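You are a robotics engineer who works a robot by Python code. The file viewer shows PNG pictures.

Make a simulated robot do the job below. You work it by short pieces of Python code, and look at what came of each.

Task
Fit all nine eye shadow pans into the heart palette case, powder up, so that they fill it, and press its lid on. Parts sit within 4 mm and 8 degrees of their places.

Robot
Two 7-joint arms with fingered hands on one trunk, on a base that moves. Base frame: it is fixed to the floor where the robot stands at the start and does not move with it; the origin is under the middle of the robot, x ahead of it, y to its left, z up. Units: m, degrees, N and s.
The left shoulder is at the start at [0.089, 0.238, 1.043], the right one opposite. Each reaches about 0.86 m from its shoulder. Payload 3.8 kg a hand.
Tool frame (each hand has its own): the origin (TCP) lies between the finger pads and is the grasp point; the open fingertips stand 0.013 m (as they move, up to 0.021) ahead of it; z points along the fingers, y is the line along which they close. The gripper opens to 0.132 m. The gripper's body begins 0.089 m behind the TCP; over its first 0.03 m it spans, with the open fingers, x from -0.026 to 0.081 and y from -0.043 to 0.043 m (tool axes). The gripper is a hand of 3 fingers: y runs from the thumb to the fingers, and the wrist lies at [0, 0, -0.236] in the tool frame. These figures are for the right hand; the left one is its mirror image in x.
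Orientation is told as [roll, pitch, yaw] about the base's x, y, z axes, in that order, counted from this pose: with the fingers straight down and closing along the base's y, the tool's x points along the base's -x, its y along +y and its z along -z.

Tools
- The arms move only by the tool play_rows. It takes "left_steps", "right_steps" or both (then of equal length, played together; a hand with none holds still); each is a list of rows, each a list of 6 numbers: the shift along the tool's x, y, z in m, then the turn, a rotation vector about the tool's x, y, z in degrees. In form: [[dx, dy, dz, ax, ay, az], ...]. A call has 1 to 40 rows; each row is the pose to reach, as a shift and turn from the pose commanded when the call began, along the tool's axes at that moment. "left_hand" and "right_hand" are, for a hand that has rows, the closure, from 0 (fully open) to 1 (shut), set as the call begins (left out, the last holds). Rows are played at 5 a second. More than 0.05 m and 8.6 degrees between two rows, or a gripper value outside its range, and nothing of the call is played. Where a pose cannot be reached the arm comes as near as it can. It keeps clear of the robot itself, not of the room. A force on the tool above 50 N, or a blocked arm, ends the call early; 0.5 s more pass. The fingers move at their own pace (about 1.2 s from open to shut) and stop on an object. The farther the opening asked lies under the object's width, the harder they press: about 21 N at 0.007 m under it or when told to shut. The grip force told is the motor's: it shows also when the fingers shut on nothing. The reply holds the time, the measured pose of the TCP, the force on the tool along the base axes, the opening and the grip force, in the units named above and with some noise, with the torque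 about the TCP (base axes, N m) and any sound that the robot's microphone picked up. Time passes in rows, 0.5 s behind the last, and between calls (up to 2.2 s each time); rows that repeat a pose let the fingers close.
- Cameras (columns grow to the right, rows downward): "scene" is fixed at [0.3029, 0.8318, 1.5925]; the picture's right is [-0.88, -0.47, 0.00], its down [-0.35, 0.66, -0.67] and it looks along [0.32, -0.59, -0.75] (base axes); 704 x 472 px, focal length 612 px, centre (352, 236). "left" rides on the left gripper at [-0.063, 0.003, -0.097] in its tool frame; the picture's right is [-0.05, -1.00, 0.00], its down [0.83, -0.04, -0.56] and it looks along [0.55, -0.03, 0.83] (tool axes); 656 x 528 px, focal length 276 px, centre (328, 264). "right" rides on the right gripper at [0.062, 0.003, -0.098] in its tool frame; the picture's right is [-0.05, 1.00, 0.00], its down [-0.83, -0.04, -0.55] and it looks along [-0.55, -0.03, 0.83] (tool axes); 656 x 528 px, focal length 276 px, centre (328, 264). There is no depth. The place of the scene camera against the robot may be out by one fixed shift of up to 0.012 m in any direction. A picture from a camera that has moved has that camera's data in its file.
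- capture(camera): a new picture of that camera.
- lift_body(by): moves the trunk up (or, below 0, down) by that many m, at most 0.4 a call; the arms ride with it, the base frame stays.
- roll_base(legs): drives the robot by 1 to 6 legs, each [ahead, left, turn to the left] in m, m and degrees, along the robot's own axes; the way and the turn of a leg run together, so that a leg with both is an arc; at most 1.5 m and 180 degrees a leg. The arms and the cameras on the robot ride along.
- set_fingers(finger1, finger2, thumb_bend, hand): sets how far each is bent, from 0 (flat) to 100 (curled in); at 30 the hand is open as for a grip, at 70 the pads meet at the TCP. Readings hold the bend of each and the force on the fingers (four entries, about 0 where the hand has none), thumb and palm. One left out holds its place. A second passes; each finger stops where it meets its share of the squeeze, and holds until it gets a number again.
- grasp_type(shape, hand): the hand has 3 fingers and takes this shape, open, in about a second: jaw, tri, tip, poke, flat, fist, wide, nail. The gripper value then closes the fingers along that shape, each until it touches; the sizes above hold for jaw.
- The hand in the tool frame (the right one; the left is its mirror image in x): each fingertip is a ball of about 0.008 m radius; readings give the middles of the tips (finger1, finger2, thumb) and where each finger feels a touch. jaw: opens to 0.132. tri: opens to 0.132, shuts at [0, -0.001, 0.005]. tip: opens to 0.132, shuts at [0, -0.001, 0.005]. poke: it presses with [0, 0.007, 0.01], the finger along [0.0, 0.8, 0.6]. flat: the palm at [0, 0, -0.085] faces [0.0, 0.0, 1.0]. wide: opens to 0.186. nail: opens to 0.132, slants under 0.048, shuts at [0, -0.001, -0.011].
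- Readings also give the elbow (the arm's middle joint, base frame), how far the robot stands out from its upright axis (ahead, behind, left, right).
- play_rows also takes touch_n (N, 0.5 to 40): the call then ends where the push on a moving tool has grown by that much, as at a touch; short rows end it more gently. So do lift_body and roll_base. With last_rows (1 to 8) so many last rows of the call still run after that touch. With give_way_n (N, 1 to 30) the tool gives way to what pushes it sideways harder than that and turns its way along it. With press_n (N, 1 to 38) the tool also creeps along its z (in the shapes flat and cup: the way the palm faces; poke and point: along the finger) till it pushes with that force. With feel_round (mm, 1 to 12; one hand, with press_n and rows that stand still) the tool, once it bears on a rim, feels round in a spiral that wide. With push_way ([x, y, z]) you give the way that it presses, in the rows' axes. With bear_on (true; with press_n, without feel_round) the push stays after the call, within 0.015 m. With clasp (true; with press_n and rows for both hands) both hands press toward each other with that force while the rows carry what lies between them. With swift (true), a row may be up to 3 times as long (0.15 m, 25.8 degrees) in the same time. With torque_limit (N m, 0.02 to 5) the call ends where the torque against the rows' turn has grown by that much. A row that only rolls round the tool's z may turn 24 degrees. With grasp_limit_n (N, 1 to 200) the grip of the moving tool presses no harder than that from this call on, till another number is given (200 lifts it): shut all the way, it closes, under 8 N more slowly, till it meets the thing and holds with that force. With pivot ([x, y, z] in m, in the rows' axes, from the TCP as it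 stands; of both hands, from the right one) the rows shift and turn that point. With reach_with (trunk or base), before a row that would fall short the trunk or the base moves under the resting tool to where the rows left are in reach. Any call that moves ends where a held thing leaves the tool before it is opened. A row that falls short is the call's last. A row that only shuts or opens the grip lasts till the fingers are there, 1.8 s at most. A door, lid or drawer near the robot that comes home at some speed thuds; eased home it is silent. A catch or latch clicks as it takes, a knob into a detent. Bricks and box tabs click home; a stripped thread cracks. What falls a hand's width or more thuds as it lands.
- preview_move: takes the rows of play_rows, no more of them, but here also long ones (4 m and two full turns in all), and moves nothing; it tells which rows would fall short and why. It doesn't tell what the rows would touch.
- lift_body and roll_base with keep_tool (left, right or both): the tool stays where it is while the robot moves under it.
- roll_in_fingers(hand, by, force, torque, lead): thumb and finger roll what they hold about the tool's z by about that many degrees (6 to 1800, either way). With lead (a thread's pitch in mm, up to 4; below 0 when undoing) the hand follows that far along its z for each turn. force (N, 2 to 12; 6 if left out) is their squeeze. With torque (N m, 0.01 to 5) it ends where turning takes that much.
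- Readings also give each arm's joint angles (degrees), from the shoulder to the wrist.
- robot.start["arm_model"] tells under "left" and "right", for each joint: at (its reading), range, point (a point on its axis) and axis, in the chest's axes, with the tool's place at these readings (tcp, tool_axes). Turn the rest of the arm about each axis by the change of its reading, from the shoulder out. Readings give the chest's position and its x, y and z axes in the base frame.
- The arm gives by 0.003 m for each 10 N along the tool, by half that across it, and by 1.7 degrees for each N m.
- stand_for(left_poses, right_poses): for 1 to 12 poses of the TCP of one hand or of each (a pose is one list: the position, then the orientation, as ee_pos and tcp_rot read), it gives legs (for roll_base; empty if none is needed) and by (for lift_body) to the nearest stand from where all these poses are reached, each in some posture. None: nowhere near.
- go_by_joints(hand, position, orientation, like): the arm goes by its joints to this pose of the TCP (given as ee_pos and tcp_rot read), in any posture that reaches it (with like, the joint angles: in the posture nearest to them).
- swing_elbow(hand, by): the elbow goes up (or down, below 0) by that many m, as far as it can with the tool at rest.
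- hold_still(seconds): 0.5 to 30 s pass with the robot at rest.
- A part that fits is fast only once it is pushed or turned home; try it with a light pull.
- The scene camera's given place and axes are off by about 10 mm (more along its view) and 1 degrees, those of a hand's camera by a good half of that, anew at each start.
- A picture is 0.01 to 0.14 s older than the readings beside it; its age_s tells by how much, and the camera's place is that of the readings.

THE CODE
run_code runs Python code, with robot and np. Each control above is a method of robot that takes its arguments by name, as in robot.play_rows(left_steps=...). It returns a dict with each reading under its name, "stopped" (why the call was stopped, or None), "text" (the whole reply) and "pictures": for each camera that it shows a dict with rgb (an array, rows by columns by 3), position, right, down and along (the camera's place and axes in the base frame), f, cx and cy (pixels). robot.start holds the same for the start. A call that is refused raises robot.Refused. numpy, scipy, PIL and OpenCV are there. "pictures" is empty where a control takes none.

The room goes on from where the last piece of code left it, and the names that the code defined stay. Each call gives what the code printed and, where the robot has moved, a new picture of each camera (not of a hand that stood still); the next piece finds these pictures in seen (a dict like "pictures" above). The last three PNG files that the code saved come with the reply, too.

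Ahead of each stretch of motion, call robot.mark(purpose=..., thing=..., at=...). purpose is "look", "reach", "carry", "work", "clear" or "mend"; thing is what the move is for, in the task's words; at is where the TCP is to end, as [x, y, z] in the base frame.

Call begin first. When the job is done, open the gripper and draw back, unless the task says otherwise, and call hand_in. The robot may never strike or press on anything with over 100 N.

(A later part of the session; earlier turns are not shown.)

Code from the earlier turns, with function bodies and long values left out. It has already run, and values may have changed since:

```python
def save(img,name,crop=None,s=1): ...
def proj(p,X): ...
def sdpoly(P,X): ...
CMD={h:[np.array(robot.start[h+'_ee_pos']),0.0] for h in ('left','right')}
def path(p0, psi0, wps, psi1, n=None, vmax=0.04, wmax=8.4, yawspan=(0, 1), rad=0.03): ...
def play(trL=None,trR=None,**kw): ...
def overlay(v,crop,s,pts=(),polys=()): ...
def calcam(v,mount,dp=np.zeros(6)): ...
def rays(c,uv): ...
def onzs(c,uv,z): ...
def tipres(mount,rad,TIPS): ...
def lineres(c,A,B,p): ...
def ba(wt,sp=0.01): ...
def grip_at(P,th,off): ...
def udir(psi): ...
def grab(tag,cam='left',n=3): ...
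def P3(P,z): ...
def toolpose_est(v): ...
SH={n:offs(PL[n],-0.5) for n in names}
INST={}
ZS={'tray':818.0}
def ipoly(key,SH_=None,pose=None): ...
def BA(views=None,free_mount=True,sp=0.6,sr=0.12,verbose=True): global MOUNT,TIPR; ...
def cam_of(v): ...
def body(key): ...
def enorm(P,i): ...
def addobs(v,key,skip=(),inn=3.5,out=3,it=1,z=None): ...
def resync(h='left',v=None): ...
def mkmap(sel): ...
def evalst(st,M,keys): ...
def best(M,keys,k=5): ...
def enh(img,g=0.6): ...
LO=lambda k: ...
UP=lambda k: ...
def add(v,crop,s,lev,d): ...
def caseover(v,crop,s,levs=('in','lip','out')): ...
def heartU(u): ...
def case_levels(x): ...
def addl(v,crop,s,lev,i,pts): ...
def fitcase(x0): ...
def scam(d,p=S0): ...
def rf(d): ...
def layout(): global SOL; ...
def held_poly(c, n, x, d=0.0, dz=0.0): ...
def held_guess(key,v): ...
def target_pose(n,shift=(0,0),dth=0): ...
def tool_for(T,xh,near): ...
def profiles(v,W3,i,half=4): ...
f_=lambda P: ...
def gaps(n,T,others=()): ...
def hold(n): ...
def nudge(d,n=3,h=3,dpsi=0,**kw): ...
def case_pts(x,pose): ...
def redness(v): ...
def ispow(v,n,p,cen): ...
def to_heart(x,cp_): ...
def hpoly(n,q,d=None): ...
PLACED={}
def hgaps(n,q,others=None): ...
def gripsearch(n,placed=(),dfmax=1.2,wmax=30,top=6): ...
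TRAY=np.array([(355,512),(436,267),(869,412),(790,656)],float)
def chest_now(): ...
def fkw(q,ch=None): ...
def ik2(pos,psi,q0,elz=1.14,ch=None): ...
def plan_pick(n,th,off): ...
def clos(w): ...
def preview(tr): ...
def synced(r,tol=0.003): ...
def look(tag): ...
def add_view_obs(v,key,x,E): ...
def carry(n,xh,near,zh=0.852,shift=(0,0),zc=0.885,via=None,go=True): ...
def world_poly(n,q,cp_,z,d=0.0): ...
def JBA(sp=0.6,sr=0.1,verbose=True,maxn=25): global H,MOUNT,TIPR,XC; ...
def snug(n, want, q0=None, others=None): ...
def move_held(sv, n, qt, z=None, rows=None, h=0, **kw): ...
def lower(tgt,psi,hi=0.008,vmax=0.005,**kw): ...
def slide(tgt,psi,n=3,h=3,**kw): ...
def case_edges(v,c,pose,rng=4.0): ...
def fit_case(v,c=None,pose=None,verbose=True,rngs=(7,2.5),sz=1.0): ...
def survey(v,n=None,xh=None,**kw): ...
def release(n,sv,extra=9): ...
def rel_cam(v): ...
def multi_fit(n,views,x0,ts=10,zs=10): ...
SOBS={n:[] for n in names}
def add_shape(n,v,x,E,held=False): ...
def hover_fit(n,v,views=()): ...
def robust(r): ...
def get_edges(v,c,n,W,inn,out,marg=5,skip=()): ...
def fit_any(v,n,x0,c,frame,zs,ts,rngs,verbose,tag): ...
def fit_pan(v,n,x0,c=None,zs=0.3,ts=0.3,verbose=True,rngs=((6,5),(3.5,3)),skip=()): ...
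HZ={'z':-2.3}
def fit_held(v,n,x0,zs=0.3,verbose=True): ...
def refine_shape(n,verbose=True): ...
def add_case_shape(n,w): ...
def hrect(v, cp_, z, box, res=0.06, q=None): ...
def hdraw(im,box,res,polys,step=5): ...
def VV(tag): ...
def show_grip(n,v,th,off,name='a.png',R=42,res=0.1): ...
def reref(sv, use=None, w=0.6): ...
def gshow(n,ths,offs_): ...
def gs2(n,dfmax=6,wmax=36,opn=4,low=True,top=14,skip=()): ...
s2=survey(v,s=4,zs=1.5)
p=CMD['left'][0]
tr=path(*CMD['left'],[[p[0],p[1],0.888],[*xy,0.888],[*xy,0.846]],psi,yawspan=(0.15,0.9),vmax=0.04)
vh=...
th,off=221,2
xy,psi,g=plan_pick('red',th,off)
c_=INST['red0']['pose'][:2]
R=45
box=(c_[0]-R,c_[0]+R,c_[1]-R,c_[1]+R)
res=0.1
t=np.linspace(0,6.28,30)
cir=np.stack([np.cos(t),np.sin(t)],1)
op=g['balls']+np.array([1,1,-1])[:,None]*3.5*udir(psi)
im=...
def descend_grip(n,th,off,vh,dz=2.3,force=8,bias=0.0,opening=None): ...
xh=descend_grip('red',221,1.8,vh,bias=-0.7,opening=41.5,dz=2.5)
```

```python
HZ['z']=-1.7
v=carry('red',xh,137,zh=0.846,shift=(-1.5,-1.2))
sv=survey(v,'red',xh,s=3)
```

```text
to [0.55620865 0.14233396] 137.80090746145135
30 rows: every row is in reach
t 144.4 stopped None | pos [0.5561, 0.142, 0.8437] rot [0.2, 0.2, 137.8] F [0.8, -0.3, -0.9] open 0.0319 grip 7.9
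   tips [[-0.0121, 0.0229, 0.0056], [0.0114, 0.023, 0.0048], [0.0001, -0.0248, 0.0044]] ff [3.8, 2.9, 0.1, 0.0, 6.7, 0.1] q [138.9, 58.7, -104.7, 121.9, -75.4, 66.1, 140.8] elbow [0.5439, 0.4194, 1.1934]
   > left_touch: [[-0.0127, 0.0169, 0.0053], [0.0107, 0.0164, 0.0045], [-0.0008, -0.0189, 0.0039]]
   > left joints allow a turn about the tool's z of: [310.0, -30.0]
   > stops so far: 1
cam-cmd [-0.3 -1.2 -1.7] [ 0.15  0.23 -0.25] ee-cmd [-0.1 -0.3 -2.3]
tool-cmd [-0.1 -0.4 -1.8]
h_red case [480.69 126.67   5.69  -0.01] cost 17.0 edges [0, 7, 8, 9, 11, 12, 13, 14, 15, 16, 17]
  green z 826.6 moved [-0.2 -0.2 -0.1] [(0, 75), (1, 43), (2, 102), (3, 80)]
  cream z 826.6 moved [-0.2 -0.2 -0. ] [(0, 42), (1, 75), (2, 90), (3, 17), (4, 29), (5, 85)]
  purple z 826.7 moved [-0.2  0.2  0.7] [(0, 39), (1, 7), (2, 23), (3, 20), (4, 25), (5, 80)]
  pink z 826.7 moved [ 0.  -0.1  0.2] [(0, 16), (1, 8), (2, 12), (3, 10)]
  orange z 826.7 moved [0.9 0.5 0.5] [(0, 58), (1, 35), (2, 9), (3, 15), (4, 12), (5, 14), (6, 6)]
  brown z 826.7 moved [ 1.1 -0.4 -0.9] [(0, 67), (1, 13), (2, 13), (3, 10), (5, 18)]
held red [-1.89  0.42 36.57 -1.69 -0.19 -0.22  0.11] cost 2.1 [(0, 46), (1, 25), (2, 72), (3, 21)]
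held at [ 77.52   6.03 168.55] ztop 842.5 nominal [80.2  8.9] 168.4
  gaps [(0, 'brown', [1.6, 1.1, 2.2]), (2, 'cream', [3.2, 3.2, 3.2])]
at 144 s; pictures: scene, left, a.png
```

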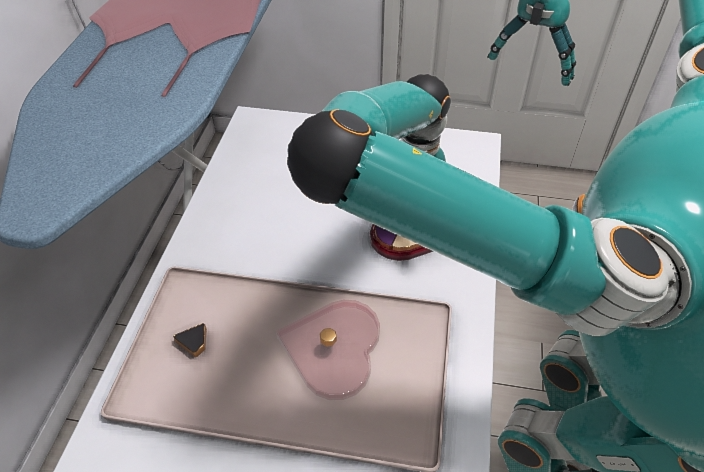

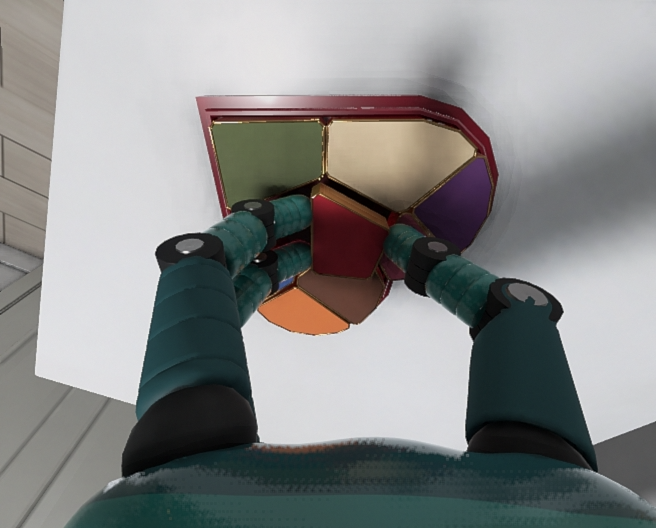

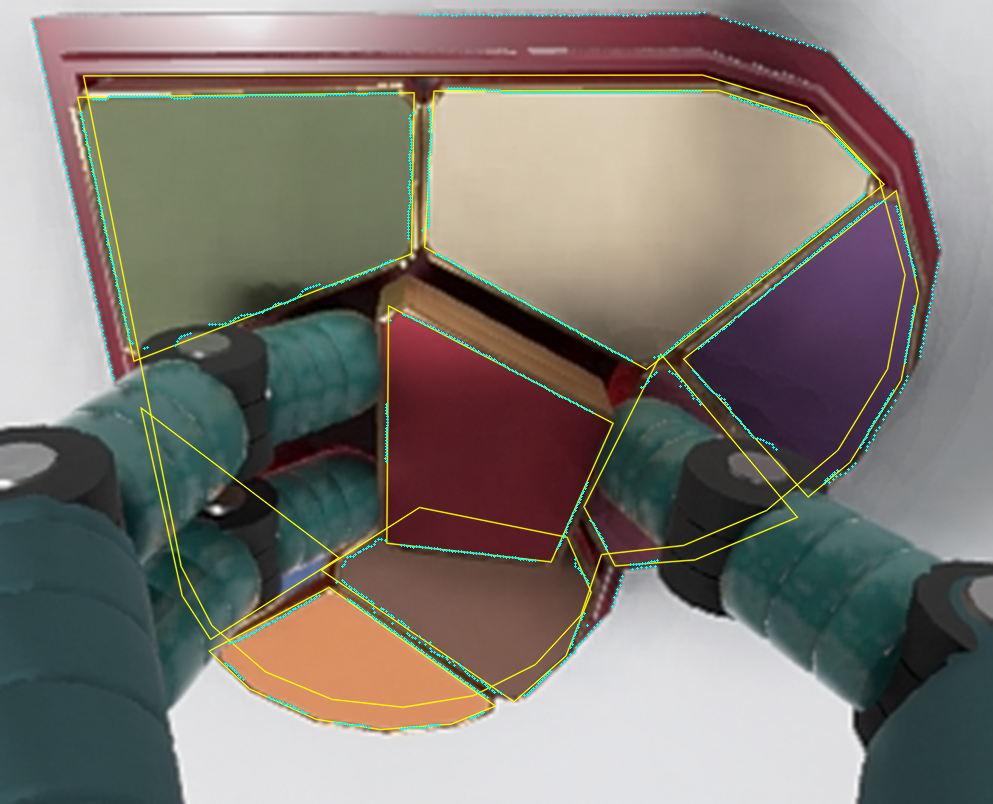

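```python
for m in ['orange','brown']: PLACED[m]=(PLACED[m]+sv['res'][m])/2
n='black';SOBS['black']=[]
for t in ['v_pink','v_orange','g_orange','v_blue','g_blue']:
    w=VV(t);x,E=fit_pan(w,n,[*INST[n+'0']['pose'],ZS['tray'],0,0],zs=0.1,ts=0.05,verbose=False)
    if x is not None and len(E)>=2: add_shape(n,w,x,E)
S_black0=SH['black'].copy();refine_shape('black')
for gp in [0.3,0.8]:
    qr=snug('red',{1:('pink',gp),2:('cream',gp)},[80.5,9,168.5]);print(qr.round(2),hgaps('red',qr))
    o=dict(PLACED);o['red']=qr
    qb=snug('black',{0:('brown',1.5),1:('red',1.5),2:('green',1.5),3:('blue',1.5)},others=o);print('  black',qb.round(2),hgaps('black',qb,o))
```

```text
black shape moved [0.2 0.7 0.7 0.6] cost 28.0 <90> 17.7 <135> 36.2 <69> 48.0 <64> 45.7 bias [ 0.15 -0.03 -0.1  -0.   -0.  ]
[ 81.02   9.92 167.91] [(0, 'brown', [1.9, 3.0, 4.0]), (1, 'pink', [0.2, 0.5, 0.8]), (2, 'cream', [0.6, 0.4, 0.2])]
  black [ 57.67 -15.07 188.92] [(0, 'brown', [2.0, 2.7, 3.5]), (1, 'red', [0.6, 1.2, 1.8]), (2, 'green', [2.2, 1.7, 1.3]), (3, 'blue', [1.2, 1.2, 1.1])]
[ 80.77   9.32 167.91] [(0, 'brown', [1.6, 2.6, 3.6]), (1, 'pink', [0.7, 1.0, 1.3]), (2, 'cream', [1.1, 0.9, 0.7])]
  black [ 57.42 -15.23 188.96] [(0, 'brown', [2.2, 2.9, 3.7]), (1, 'red', [0.3, 0.9, 1.5]), (2, 'green', [2.0, 1.6, 1.2]), (3, 'blue', [1.1, 1.0, 0.9])]
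at 144 s; pictures: none, as the robot has not moved
```

```python
q1=np.array([79.6,8.2,168.2]);print(hgaps('red',q1))
tgt,psi=move_held(sv,'red',q1,z=0.8403)
r=slide(tgt,psi,n=3,h=2,touch_n=2.2)
if r['stopped'] is not None: resync()
v=look('l_red');sv=survey(v,'red',sv['xh'],s=4)
```

```text
[(0, 'brown', [1.2, 2.3, 3.4]), (1, 'pink', [2.2, 2.5, 2.9]), (2, 'cream', [1.8, 1.7, 1.6])]
slide [ 1.87  2.37 -3.85] -0.35
t 145.6 stopped None | pos [0.5555, 0.1449, 0.8428] rot [0.2, 0.2, 137.7] F [-0.6, 0.0, 0.3] open 0.0319 grip 7.8
   tips [[-0.0121, 0.0229, 0.0056], [0.0114, 0.023, 0.0048], [0.0001, -0.0248, 0.0044]] ff [3.9, 3.1, 0.0, 0.0, 6.6, 0.0] q [138.5, 59.1, -105.0, 122.1, -75.9, 65.9, 140.5] elbow [0.5401, 0.4244, 1.1901]
   > left_mean force: [0.15, 0.32, -0.6]
   > left_touch: [[-0.0117, 0.0175, 0.0055], [0.0104, 0.0157, 0.0051], [-0.0008, -0.0195, 0.0036]]
   > right_mean force: [0.07, -0.15, -0.1]
   > left joints allow a turn about the tool's z of: [310.0, -30.0]
   > stops so far: 1
cam-cmd [-1.  -1.2  0.6] [0.12 0.23 0.28] ee-cmd [-2.6  0.2  0.6]
tool-cmd [-0.9 -0.2 -0.7]
l_red case [480.92 126.34   5.75   0.02] cost 25.4 edges [0, 7, 8, 9, 11, 12, 13, 14, 15, 16, 17]
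  green z 826.7 moved [-0.2 -0.2 -0.2] [(0, 66), (1, 44), (2, 103), (3, 80)]
  cream z 826.6 moved [-0.2 -0.3  0. ] [(0, 42), (1, 76), (2, 90), (3, 18), (4, 29), (5, 86)]
  purple z 826.7 moved [-0.1  0.1  0.8] [(0, 28), (2, 23), (3, 20), (4, 25), (5, 81)]
  pink z 826.7 moved [-0.  0.  0.] [(2, 12), (3, 15)]
  blue z 826.7 moved [ 0.9 -0.   5.7] [(2, 11)]
  orange z 826.7 moved [0.5 0.2 0.1] [(0, 59), (1, 35), (2, 9), (3, 15), (4, 12), (5, 14), (6, 6)]
  brown z 826.7 moved [ 0.6 -0.2 -2.1] [(0, 68), (1, 13), (2, 13), (3, 10), (4, 3), (5, 25)]
held red [-1.89  0.44 36.52 -1.69 -0.16 -0.25  0.12] cost 2.2 [(0, 46), (1, 25), (2, 72), (3, 21)]
held at [ 78.63   8.68 168.48] ztop 839.8 nominal [80.2  8.9] 168.4
  gaps [(0, 'brown', [2.1, 3.2, 4.4]), (1, 'pink', [2.8, 3.2, 3.5]), (2, 'cream', [1.0, 1.0, 0.9])]
at 146 s; pictures: scene, a.png
```

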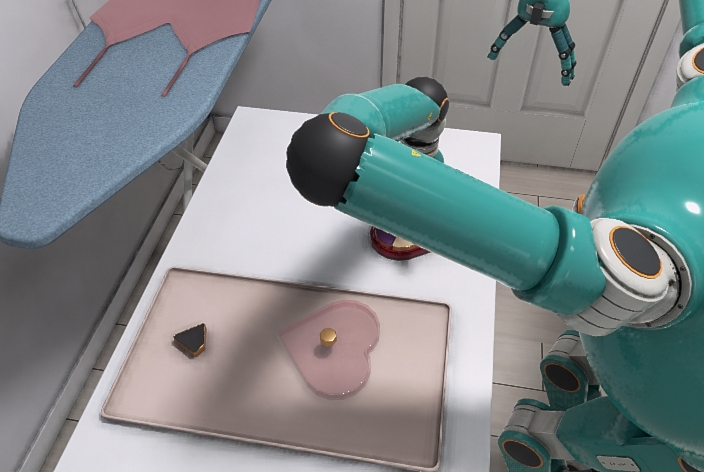

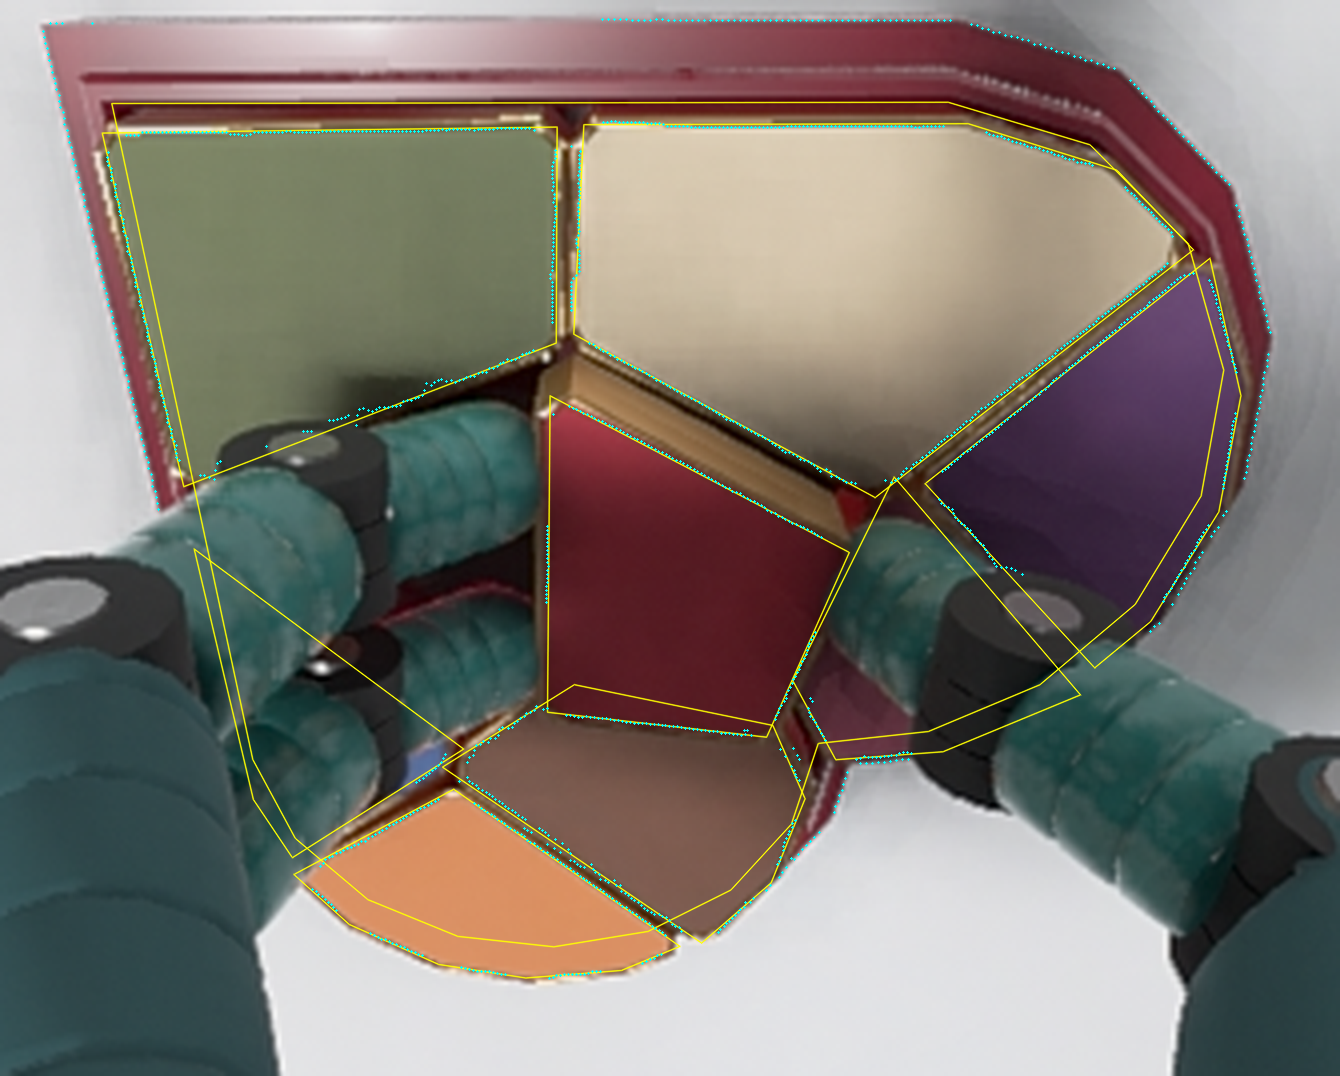

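```python
t1,p1=move_held(sv,'red',sv['qh']+[0.3,-0.2,0],z=0.8400)
t2,p2=move_held(sv,'red',np.array([81.1,9.6,168.1]),z=0.8400)
tr=[(t1,p1),((t1+t2)/2,p1),(t2,p2),(t2,p2),(t2,p2)]
r=play(tr,touch_n=2.5)
if r['stopped'] is not None: resync()
v=look('s_red');sv=survey(v,'red',sv['xh'],s=4)
```

```text
t 146.8 stopped None | pos [0.5609, 0.1463, 0.8404] rot [0.2, 0.2, 137.1] F [0.1, -0.5, 0.8] open 0.0314 grip 8.0
   tips [[-0.0116, 0.024, 0.006], [0.0114, 0.023, 0.0048], [0.0001, -0.0248, 0.0044]] ff [3.4, 3.6, 0.1, 0.0, 7.0, 0.0] q [138.1, 59.1, -105.0, 121.4, -76.0, 66.0, 139.3] elbow [0.5416, 0.4232, 1.1867]
   > left_mean force: [0.18, 0.0, 0.53]
   > left_touch: [[-0.0115, 0.017, 0.0053], [0.0104, 0.0163, 0.0059], [-0.0015, -0.0186, 0.0051]]
   > right_mean force: [-0.38, 0.22, 0.1]
   > left joints allow a turn about the tool's z of: [310.0, -60.0]
   > stops so far: 1
cam-cmd [ 1.2 -1.2  0.8] [0.21 0.27 0.12] ee-cmd [ 0.4  0.4 -0.3]
tool-cmd [ 0.4 -0.2 -0.9]
s_red case [480.72 126.85   5.71  -0.01] cost 34.2 edges [0, 6, 7, 8, 9, 11, 12, 13, 14, 15, 16, 17]
  green z 826.6 moved [-0.1 -0.2 -0.1] [(0, 91), (1, 46), (2, 106), (3, 83)]
  cream z 826.5 moved [-0.1 -0.2  0. ] [(0, 43), (1, 78), (2, 93), (3, 19), (4, 30), (5, 88)]
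  purple z 826.7 moved [-0.1  0.1  0.8] [(0, 34), (2, 23), (3, 21), (4, 27), (5, 83)]
  pink z 826.7 moved [ 0.3 -0.3  0.9] [(0, 7), (1, 8), (2, 12), (3, 17)]
  orange z 826.7 moved [0.5 0.2 0.2] [(0, 61), (1, 28), (2, 8), (3, 15), (4, 13), (5, 15), (6, 6)]
  brown z 826.7 moved [ 0.2  0.2 -0.5] [(0, 70), (1, 14), (2, 14), (3, 11), (5, 12)]
held red [-1.84  0.64 36.67 -1.68 -0.22 -0.18  0.16] cost 2.7 [(0, 46), (1, 25), (2, 73), (3, 25)]
held at [ 82.36   8.97 168.11] ztop 838.1 nominal [80.2  8.9] 168.4
  gaps [(0, 'brown', [0.4, 1.5, 2.6]), (1, 'pink', [-0.6, -0.3, 0.0]), (2, 'cream', [1.8, 1.7, 1.6])]
at 147 s; pictures: scene, left, a.png
```

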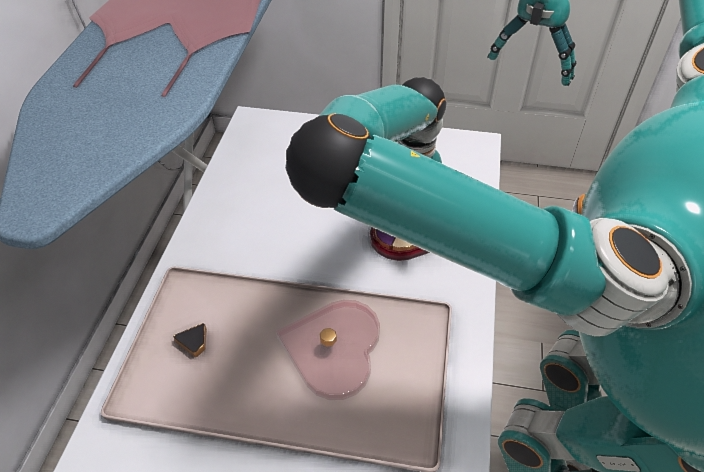

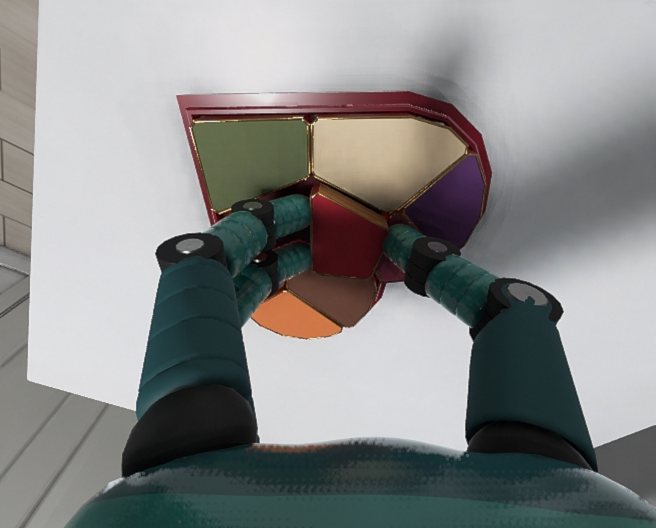

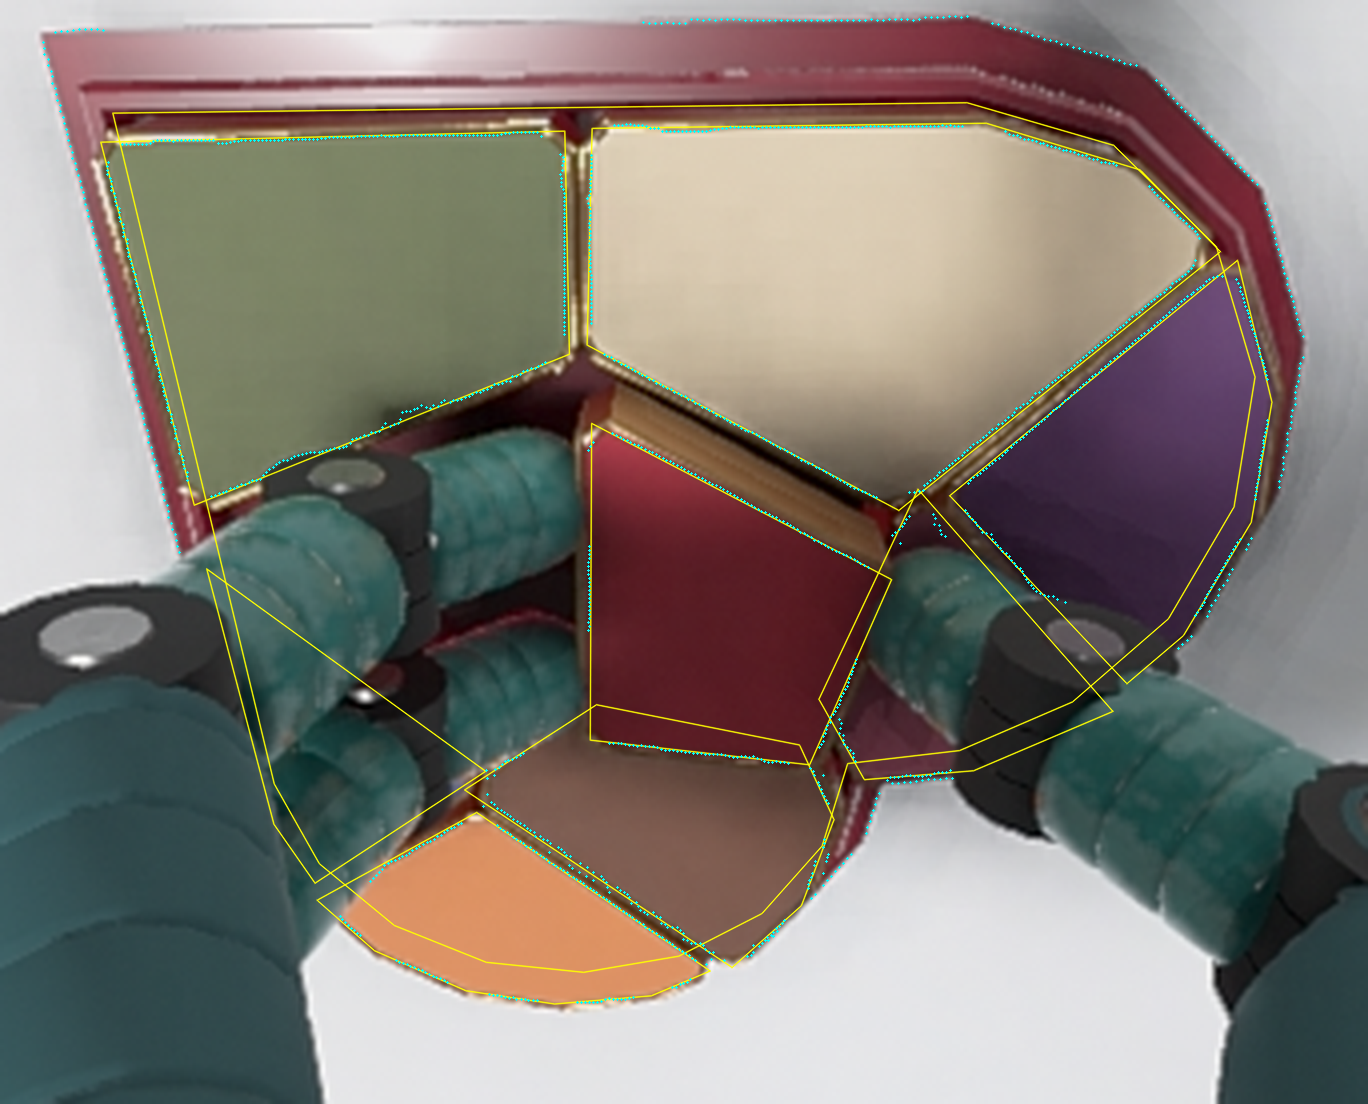

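```python
robot.mark(purpose='clear',thing='red eye shadow pan',at=[*map(float,CMD['left'][0]+[0,0,0.045])])
r=nudge([-0.4,0.3,0.3],1,1,left_hand=clos(31.5+9))
PLACED['red']=sv['qh'].copy();v=look('r_red');s2=survey(v,s=4,zs=1.0)
print(s2['res']['red'].round(2),hgaps('red',s2['res']['red']))
PLACED['red']=s2['res']['red'].copy()
PB=layout();_=gs2('black',low=False,dfmax=2.5)
```

```text
t 147.9 stopped None | pos [0.5607, 0.1463, 0.8405] rot [0.2, 0.2, 137.1] F [-1.0, -0.3, 0.3] open 0.0386 grip 0.0
   tips [[-0.0118, 0.0267, 0.0054], [0.0116, 0.0263, 0.0055], [-0.0002, -0.0292, 0.0042]] ff [0.1, 0.0, 0.1, 0.0, 0.7, 0.0] q [138.1, 59.1, -105.0, 121.5, -76.0, 66.0, 139.4] elbow [0.5416, 0.4232, 1.1867]
   > left_touch: [-, -, [0.0018, -0.0338, 0.0142]]
   > left joints allow a turn about the tool's z of: [310.0, -50.0]
   > stops so far: 1
cam-cmd [ 1.5 -1.5  0.7] [0.2  0.28 0.11] ee-cmd [ 0.6  0.1 -0.5]
tool-cmd [ 0.5 -0.3 -0.9]
r_red case [480.61 126.82   5.81  -0.  ] cost 27.6 edges [0, 6, 7, 8, 9, 12, 13, 14, 15, 16, 17]
  green z 826.3 moved [-0.1 -0.3 -0.2] [(0, 75), (1, 46), (2, 106), (3, 83)]
  cream z 825.7 moved [ 0.2 -0.2  0. ] [(0, 44), (1, 78), (2, 92), (3, 19), (4, 30), (5, 88)]
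  purple z 826.1 moved [0.  1.1 2. ] [(0, 26), (2, 23), (3, 21), (4, 26), (5, 81)]
  pink z 826.6 moved [ 0.3 -0.1  0.3] [(0, 10), (1, 47), (2, 13), (3, 18)]
  blue z 826.7 moved [ 0.7 -0.   4.8] [(2, 13)]
  orange z 826.5 moved [ 0.6 -0.1  0.1] [(0, 61), (1, 36), (2, 9), (3, 15), (4, 13), (5, 15), (6, 6)]
  brown z 826.6 moved [ 0.5 -0.  -0.8] [(0, 70), (1, 13), (2, 13), (3, 10), (4, 36), (5, 29)]
  red z 826.6 moved [-2.   1.1  0.2] [(0, 43), (1, 39), (2, 70), (3, 67)]
[ 80.37  10.02 168.26] [(0, 'brown', [2.3, 3.4, 4.5]), (1, 'pink', [0.6, 1.0, 1.3]), (2, 'cream', [0.2, 0.2, 0.1])]
gap [1.  0.7] rms 0.53 cost 31.3
  black 270 5.0 worst 16 w 46.5 df 0.1 [-0. -0.  2.] {'green': -4.9, 'cream': -13.9, 'blue': -19.7, 'red': -5.0} tray 46.2 pick -9 place -174 [[40.0, -41.0], [64.0, -40.0], [52.0, 22.0]]
  black 154 -5.0 worst 16 w 43.9 df 0.4 [-1. -1.  2.] {'green': -18.2, 'blue': -3.8, 'orange': -6.3, 'brown': -11.6} tray 43.5 pick -125 place 70 [[38.0, 1.0], [27.0, -20.0], [86.0, -36.0]]
  black 22 6.0 worst 17 w 48.0 df 0.0 [ 22. -23.   3.] {'green': 1.7, 'blue': 2.6, 'brown': -16.3, 'red': -18.3} tray 31.2 pick 103 place -62 [[87.0, -23.0], [78.0, -1.0], [23.0, -36.0]]
  black 44 -6.0 worst 17 w 48.1 df 0.3 [-1. -1.  2.] {'green': 2.4, 'cream': -2.7, 'blue': 2.0, 'brown': 3.8, 'red': -17.8} tray 31.9 pick 125 place -40 [[80.0, -2.0], [63.0, 15.0], [25.0, -38.0]]
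  black 160 0.0 worst 20 w 41.0 df -2.1 [ 5.  5. 20.] {'green': -18.2, 'blue': -0.5, 'orange': 3.0, 'brown': -17.2} tray 45.0 pick -119 place 76 [[39.0, 4.0], [28.0, -18.0], [87.0, -27.0]]
  black 276 1.0 worst 19 w 46.8 df -2.5 [ 6.  6. -5.] {'green': -4.9, 'cream': -13.6, 'blue': -17.8, 'orange': 3.9, 'brown': 1.4, 'red': -5.0} tray 52.4 pick -3 place -168 [[46.0, -41.0], [71.0, -40.0], [52.0, 22.0]]
  black 160 4.0 worst 20 w 39.2 df -2.1 [ 5.  5. 20.] {'green': -18.1, 'blue': 3.1, 'brown': -16.7, 'red': 3.3} tray 48.2 pick -119 place 76 [[40.0, 7.0], [30.0, -15.0], [87.0, -23.0]]
  black 160 8.0 worst 20 w 37.4 df -2.1 [ 5.  5. 20.] {'green': -18.5, 'cream': 3.5, 'brown': -16.1, 'red': -0.1} tray 51.4 pick -119 place 76 [[42.0, 11.0], [32.0, -11.0], [87.0, -18.0]]
  black 50 -10.0 worst 19 w 48.4 df -2.2 [ 5.  5. -4.] {'green': -1.5, 'cream': -9.1, 'blue': 2.0, 'red': -18.4} tray 32.0 pick 131 place -34 [[75.0, 2.0], [58.0, 20.0], [25.0, -38.0]]
  black 0 7.0 worst 25 w 44.4 df -0.0 [ 17. -17. -25.] {'green': -9.7, 'blue': -3.5, 'orange': -3.6, 'brown': -12.5, 'red': -6.2} tray 40.2 pick 81 place -84 [[87.0, -35.0], [87.0, -11.0], [26.0, -23.0]]
  black 152 0.0 worst 28 w 43.0 df 1.3 [-3. -3. 28.] {'green': -18.1, 'blue': -3.3, 'orange': -2.5, 'brown': -14.0} tray 48.2 pick -127 place 68 [[40.0, 7.0], [30.0, -15.0], [87.0, -32.0]]
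  black 160 -9.0 worst 21 w 44.1 df -2.1 [ 5.  5. -7.] {'green': -18.4, 'blue': -3.9, 'orange': -6.2, 'brown': -11.3} tray 38.0 pick -119 place 76 [[35.0, -5.0], [25.0, -26.0], [86.0, -36.0]]
  black 14 9.0 worst 22 w 48.5 df -2.2 [ 14. -31.  -6.] {'green': 0.6, 'blue': -2.7, 'orange': 1.3, 'brown': -17.4, 'red': -12.0} tray 31.8 pick 95 place -70 [[87.0, -30.0], [83.0, -6.0], [23.0, -34.0]]
  black 156 12.0 worst 24 w 36.3 df -0.4 [ 1.  1. 24.] {'green': -18.4, 'cream': -1.7, 'brown': -15.2, 'red': -1.8} tray 56.1 pick -123 place 72 [[44.0, 16.0], [34.0, -6.0], [87.0, -16.0]]
at 148 s; pictures: scene, left, a.png
```

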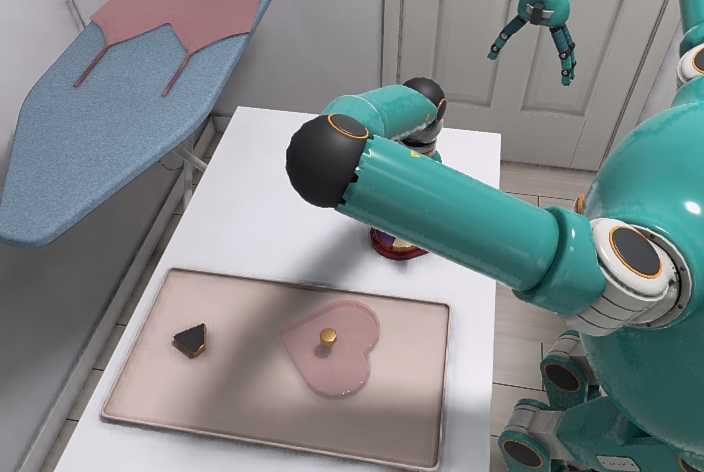

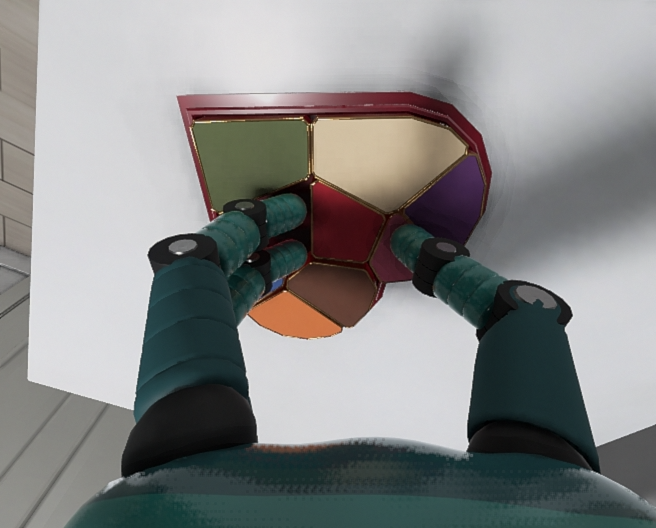

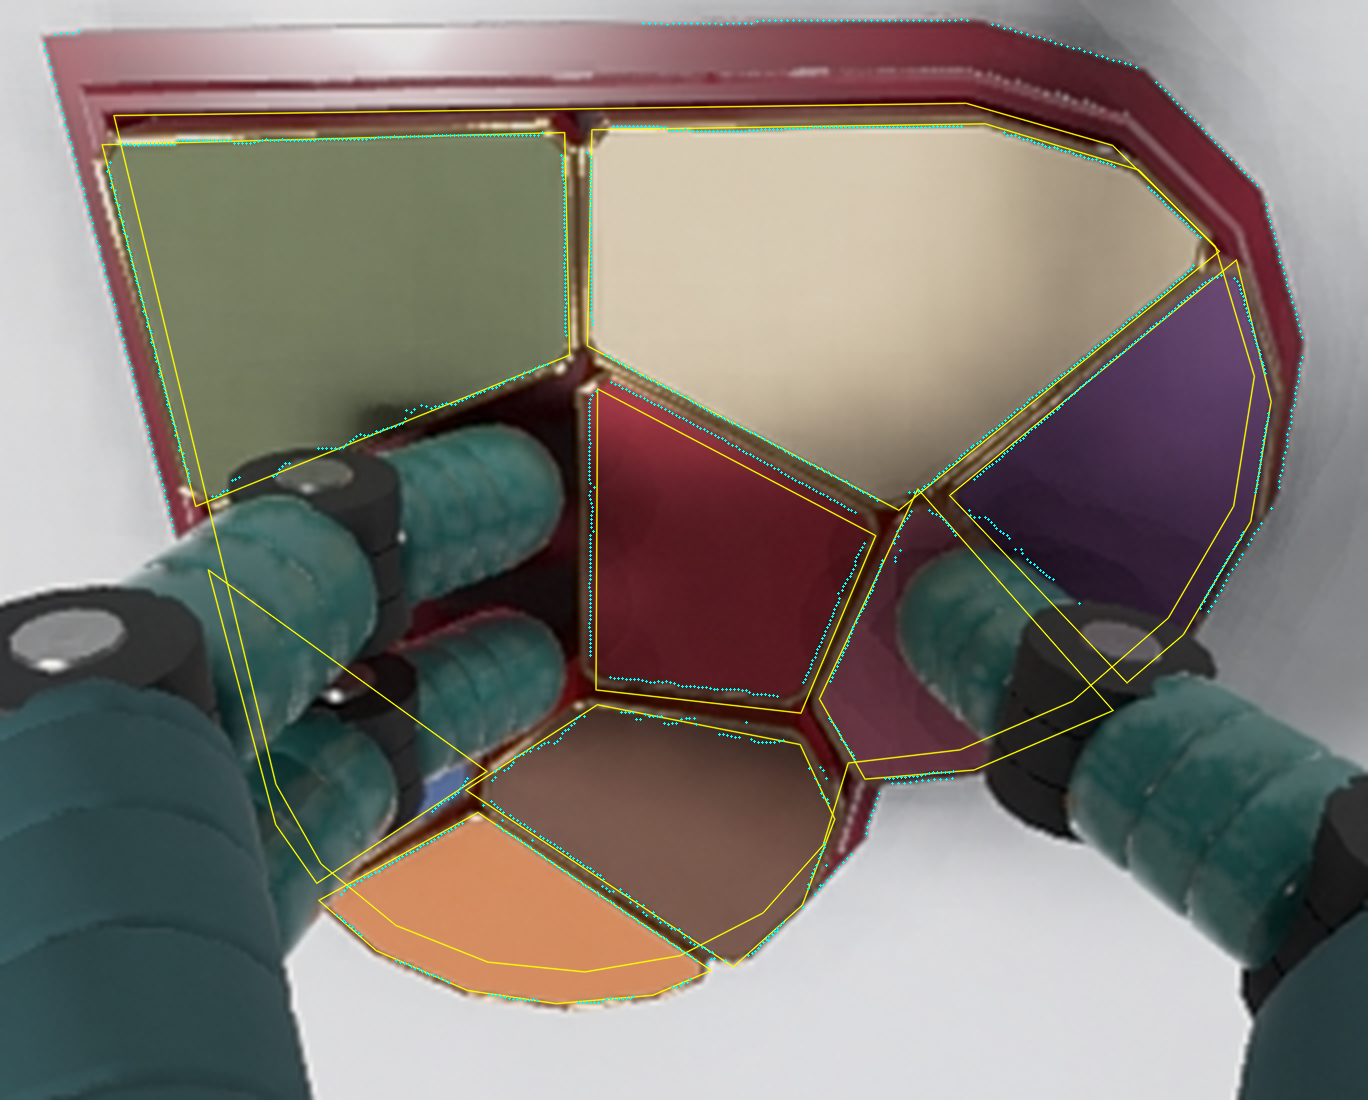

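```python
HZ['z']=-2.3
xy,psi,g=plan_pick('black',44,-6)
p=CMD['left'][0]
tr=path(*CMD['left'],[[p[0],p[1],0.885],[*xy,0.885],[*xy,0.846]],psi,yawspan=(0.15,0.9),vmax=0.04)
print(len(tr))
if preview(tr):
    robot.mark(purpose='reach',thing='black eye shadow pan',at=[*map(float,xy),0.821])
    r=play(tr+[tr[-1]],left_hand=clos(g['w']+9));synced(r)
    vh=look('v_black');SOBS['black']=[];hover_fit('black',vh,[VV('v_blue')]);print(INST['black0']['pose'])
    PB=layout();show_grip('black',vh,44,-6)
```

```text
black psi 125.2 mid [761.5 502.9] w 48.1 df 0.3 [-1. -1.  2.] clear when open {'tray': 29.0}
17
17 rows: every row is in reach
t 151.9 stopped None | pos [0.761, 0.5028, 0.8436] rot [0.2, 0.2, 125.0] F [-0.3, 0.7, -0.5] open 0.0573 grip 0.1
   tips [[-0.0126, 0.0369, 0.0053], [0.0121, 0.0359, 0.0059], [-0.0001, -0.0373, 0.0043]] ff [0.0, 0.0, 0.1, 0.1, 0.0, 0.0] q [124.6, 86.1, -108.7, 73.8, -68.6, 76.2, 51.7] elbow [0.473, 0.5609, 1.138]
   > left joints allow a turn about the tool's z of: [220.0, -120.0]
   > stops so far: 1
cam-cmd [ 1.4 -2.3 -1.5] [ 0.18  0.17 -0.08] ee-cmd [ 0.1  0.3 -2.4]
black shape moved [0.7 0.8 0.6 0.4] cost 3.8 <88> 16.9 <137> 37.5 <68> 48.4 <65> 46.8 bias [-0.    0.01]
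pan black [751.36 506.12  -0.41 818.84  -0.     0.     0.01] cost 3.0 [(0, 26), (1, 57), (2, 78), (3, 81)]
black shape moved [0.1 0.  0.  0. ] cost 3.6 <88> 16.9 <137> 37.5 <68> 48.5 <65> 46.9 bias [-0.  0.]
pan black [751.37 506.1   -0.42 818.84  -0.     0.     0.  ] cost 2.9 [(0, 26), (1, 57), (2, 79), (3, 81)]
[751.37397211 506.10143978  -0.41822191]
gap [1.29 0.31] rms 0.48 cost 26.2
black psi 124.8 mid [760.6 504.8] w 48.3 df -0.1 [0. 0. 4.] clear when open {'tray': 29.1}
at 152 s; pictures: scene, left, b.png, a.png
```

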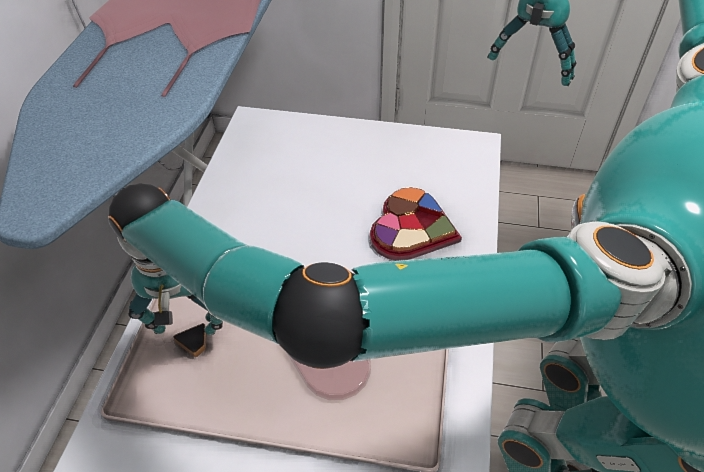

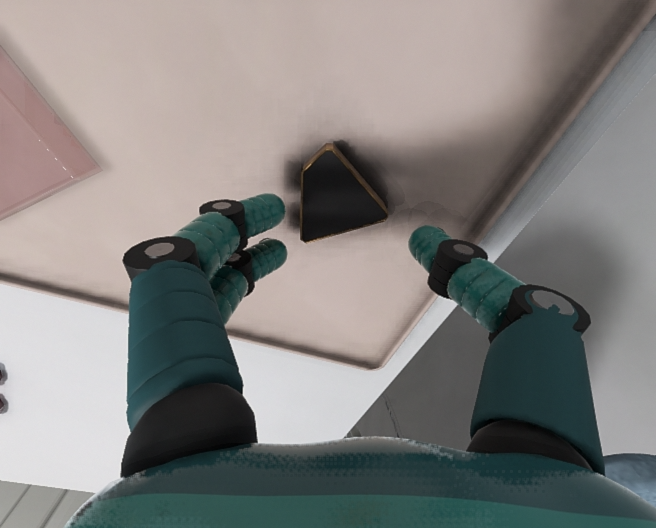

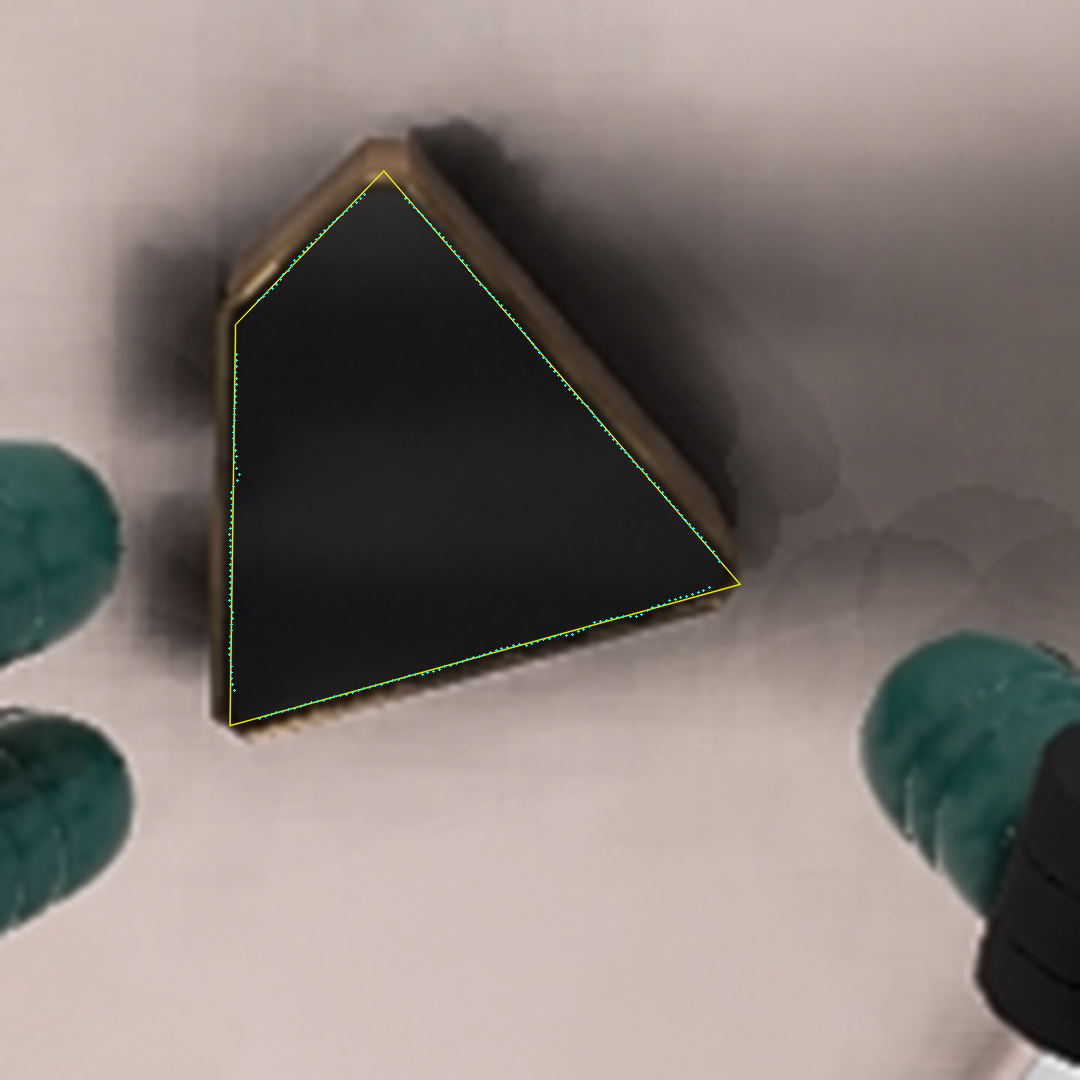

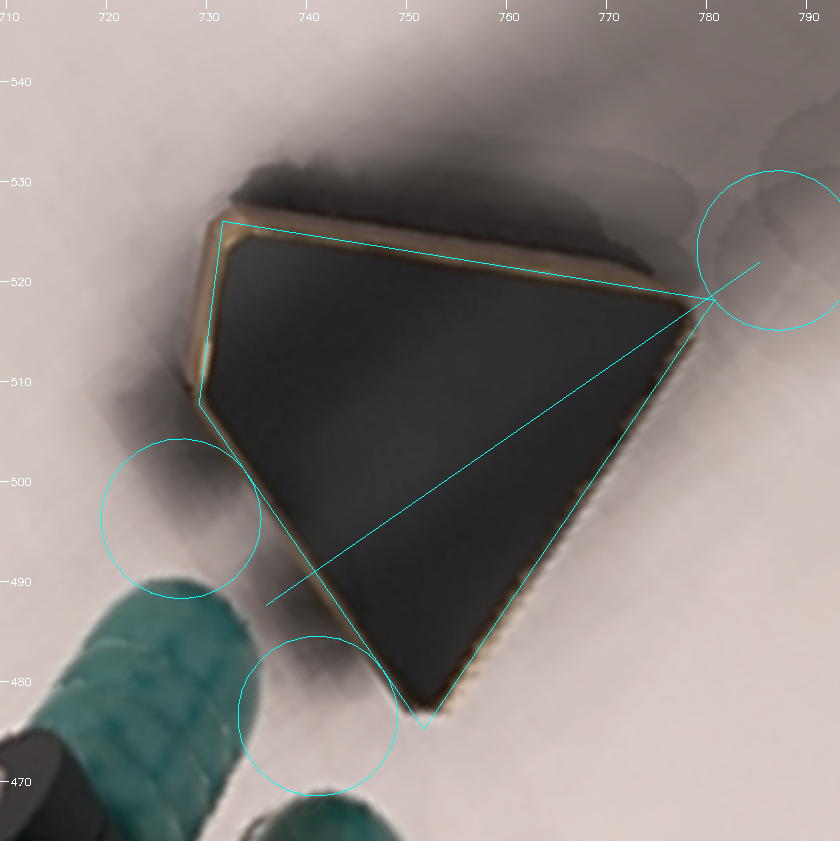

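```python
xh=descend_grip('black',44,-5.8,vh,bias=1.1,dz=2.6)
```

```text
black psi 124.8 mid [760.5 504.9] w 48.2 df -0.1 [0. 0. 5.] clear when open {'tray': 29.2}
t 153.5 stopped None | pos [0.7591, 0.5035, 0.8212] rot [0.2, 0.2, 125.1] F [-0.5, -0.4, 0.0] open 0.0573 grip 0.1
   tips [[-0.0126, 0.0369, 0.0053], [0.0121, 0.0359, 0.0059], [-0.0001, -0.0373, 0.0043]] ff [0.0, 0.0, 0.0, 0.1, 0.0, 0.1] q [121.9, 86.0, -108.9, 74.7, -68.7, 73.2, 51.9] elbow [0.4752, 0.56, 1.1345]
   > left joints allow a turn about the tool's z of: [220.0, -120.0]
   > stops so far: 1
t 154.8 stopped None | pos [0.7592, 0.5036, 0.8214] rot [0.2, 0.2, 125.1] F [0.1, -0.4, -0.6] open 0.0422 grip 8.0
   tips [[-0.0118, 0.0295, 0.0051], [0.0112, 0.0285, 0.0052], [-0.0003, -0.03, 0.0039]] ff [3.4, 3.4, 0.0, 0.0, 6.9, 0.1] q [122.0, 86.1, -108.9, 74.7, -68.7, 73.2, 51.9] elbow [0.4752, 0.56, 1.1345]
   > left_mean force: [-0.06, -0.11, 0.37]
   > left_touch: [[-0.0109, 0.0231, 0.0052], [0.012, 0.0231, 0.0053], [-0.0007, -0.0226, 0.0038]]
   > right_mean force: [-0.09, -0.09, 0.0]
   > left joints allow a turn about the tool's z of: [220.0, -120.0]
   > stops so far: 1
cam-cmd [-0.7 -1.8 -0.7] [0.14 0.29 0.23] ee-cmd [ 0.5 -0.8 -1. ]
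held black [   6.23    4.94 -125.72   -2.33    0.17   -0.28   -0.05] cost 6.3 [(0, 31), (1, 19), (2, 87), (3, 85)]
expected [   6.19    5.03 -125.24   -2.6     0.      0.  ]
at 155 s; pictures: scene, left, a.png
```

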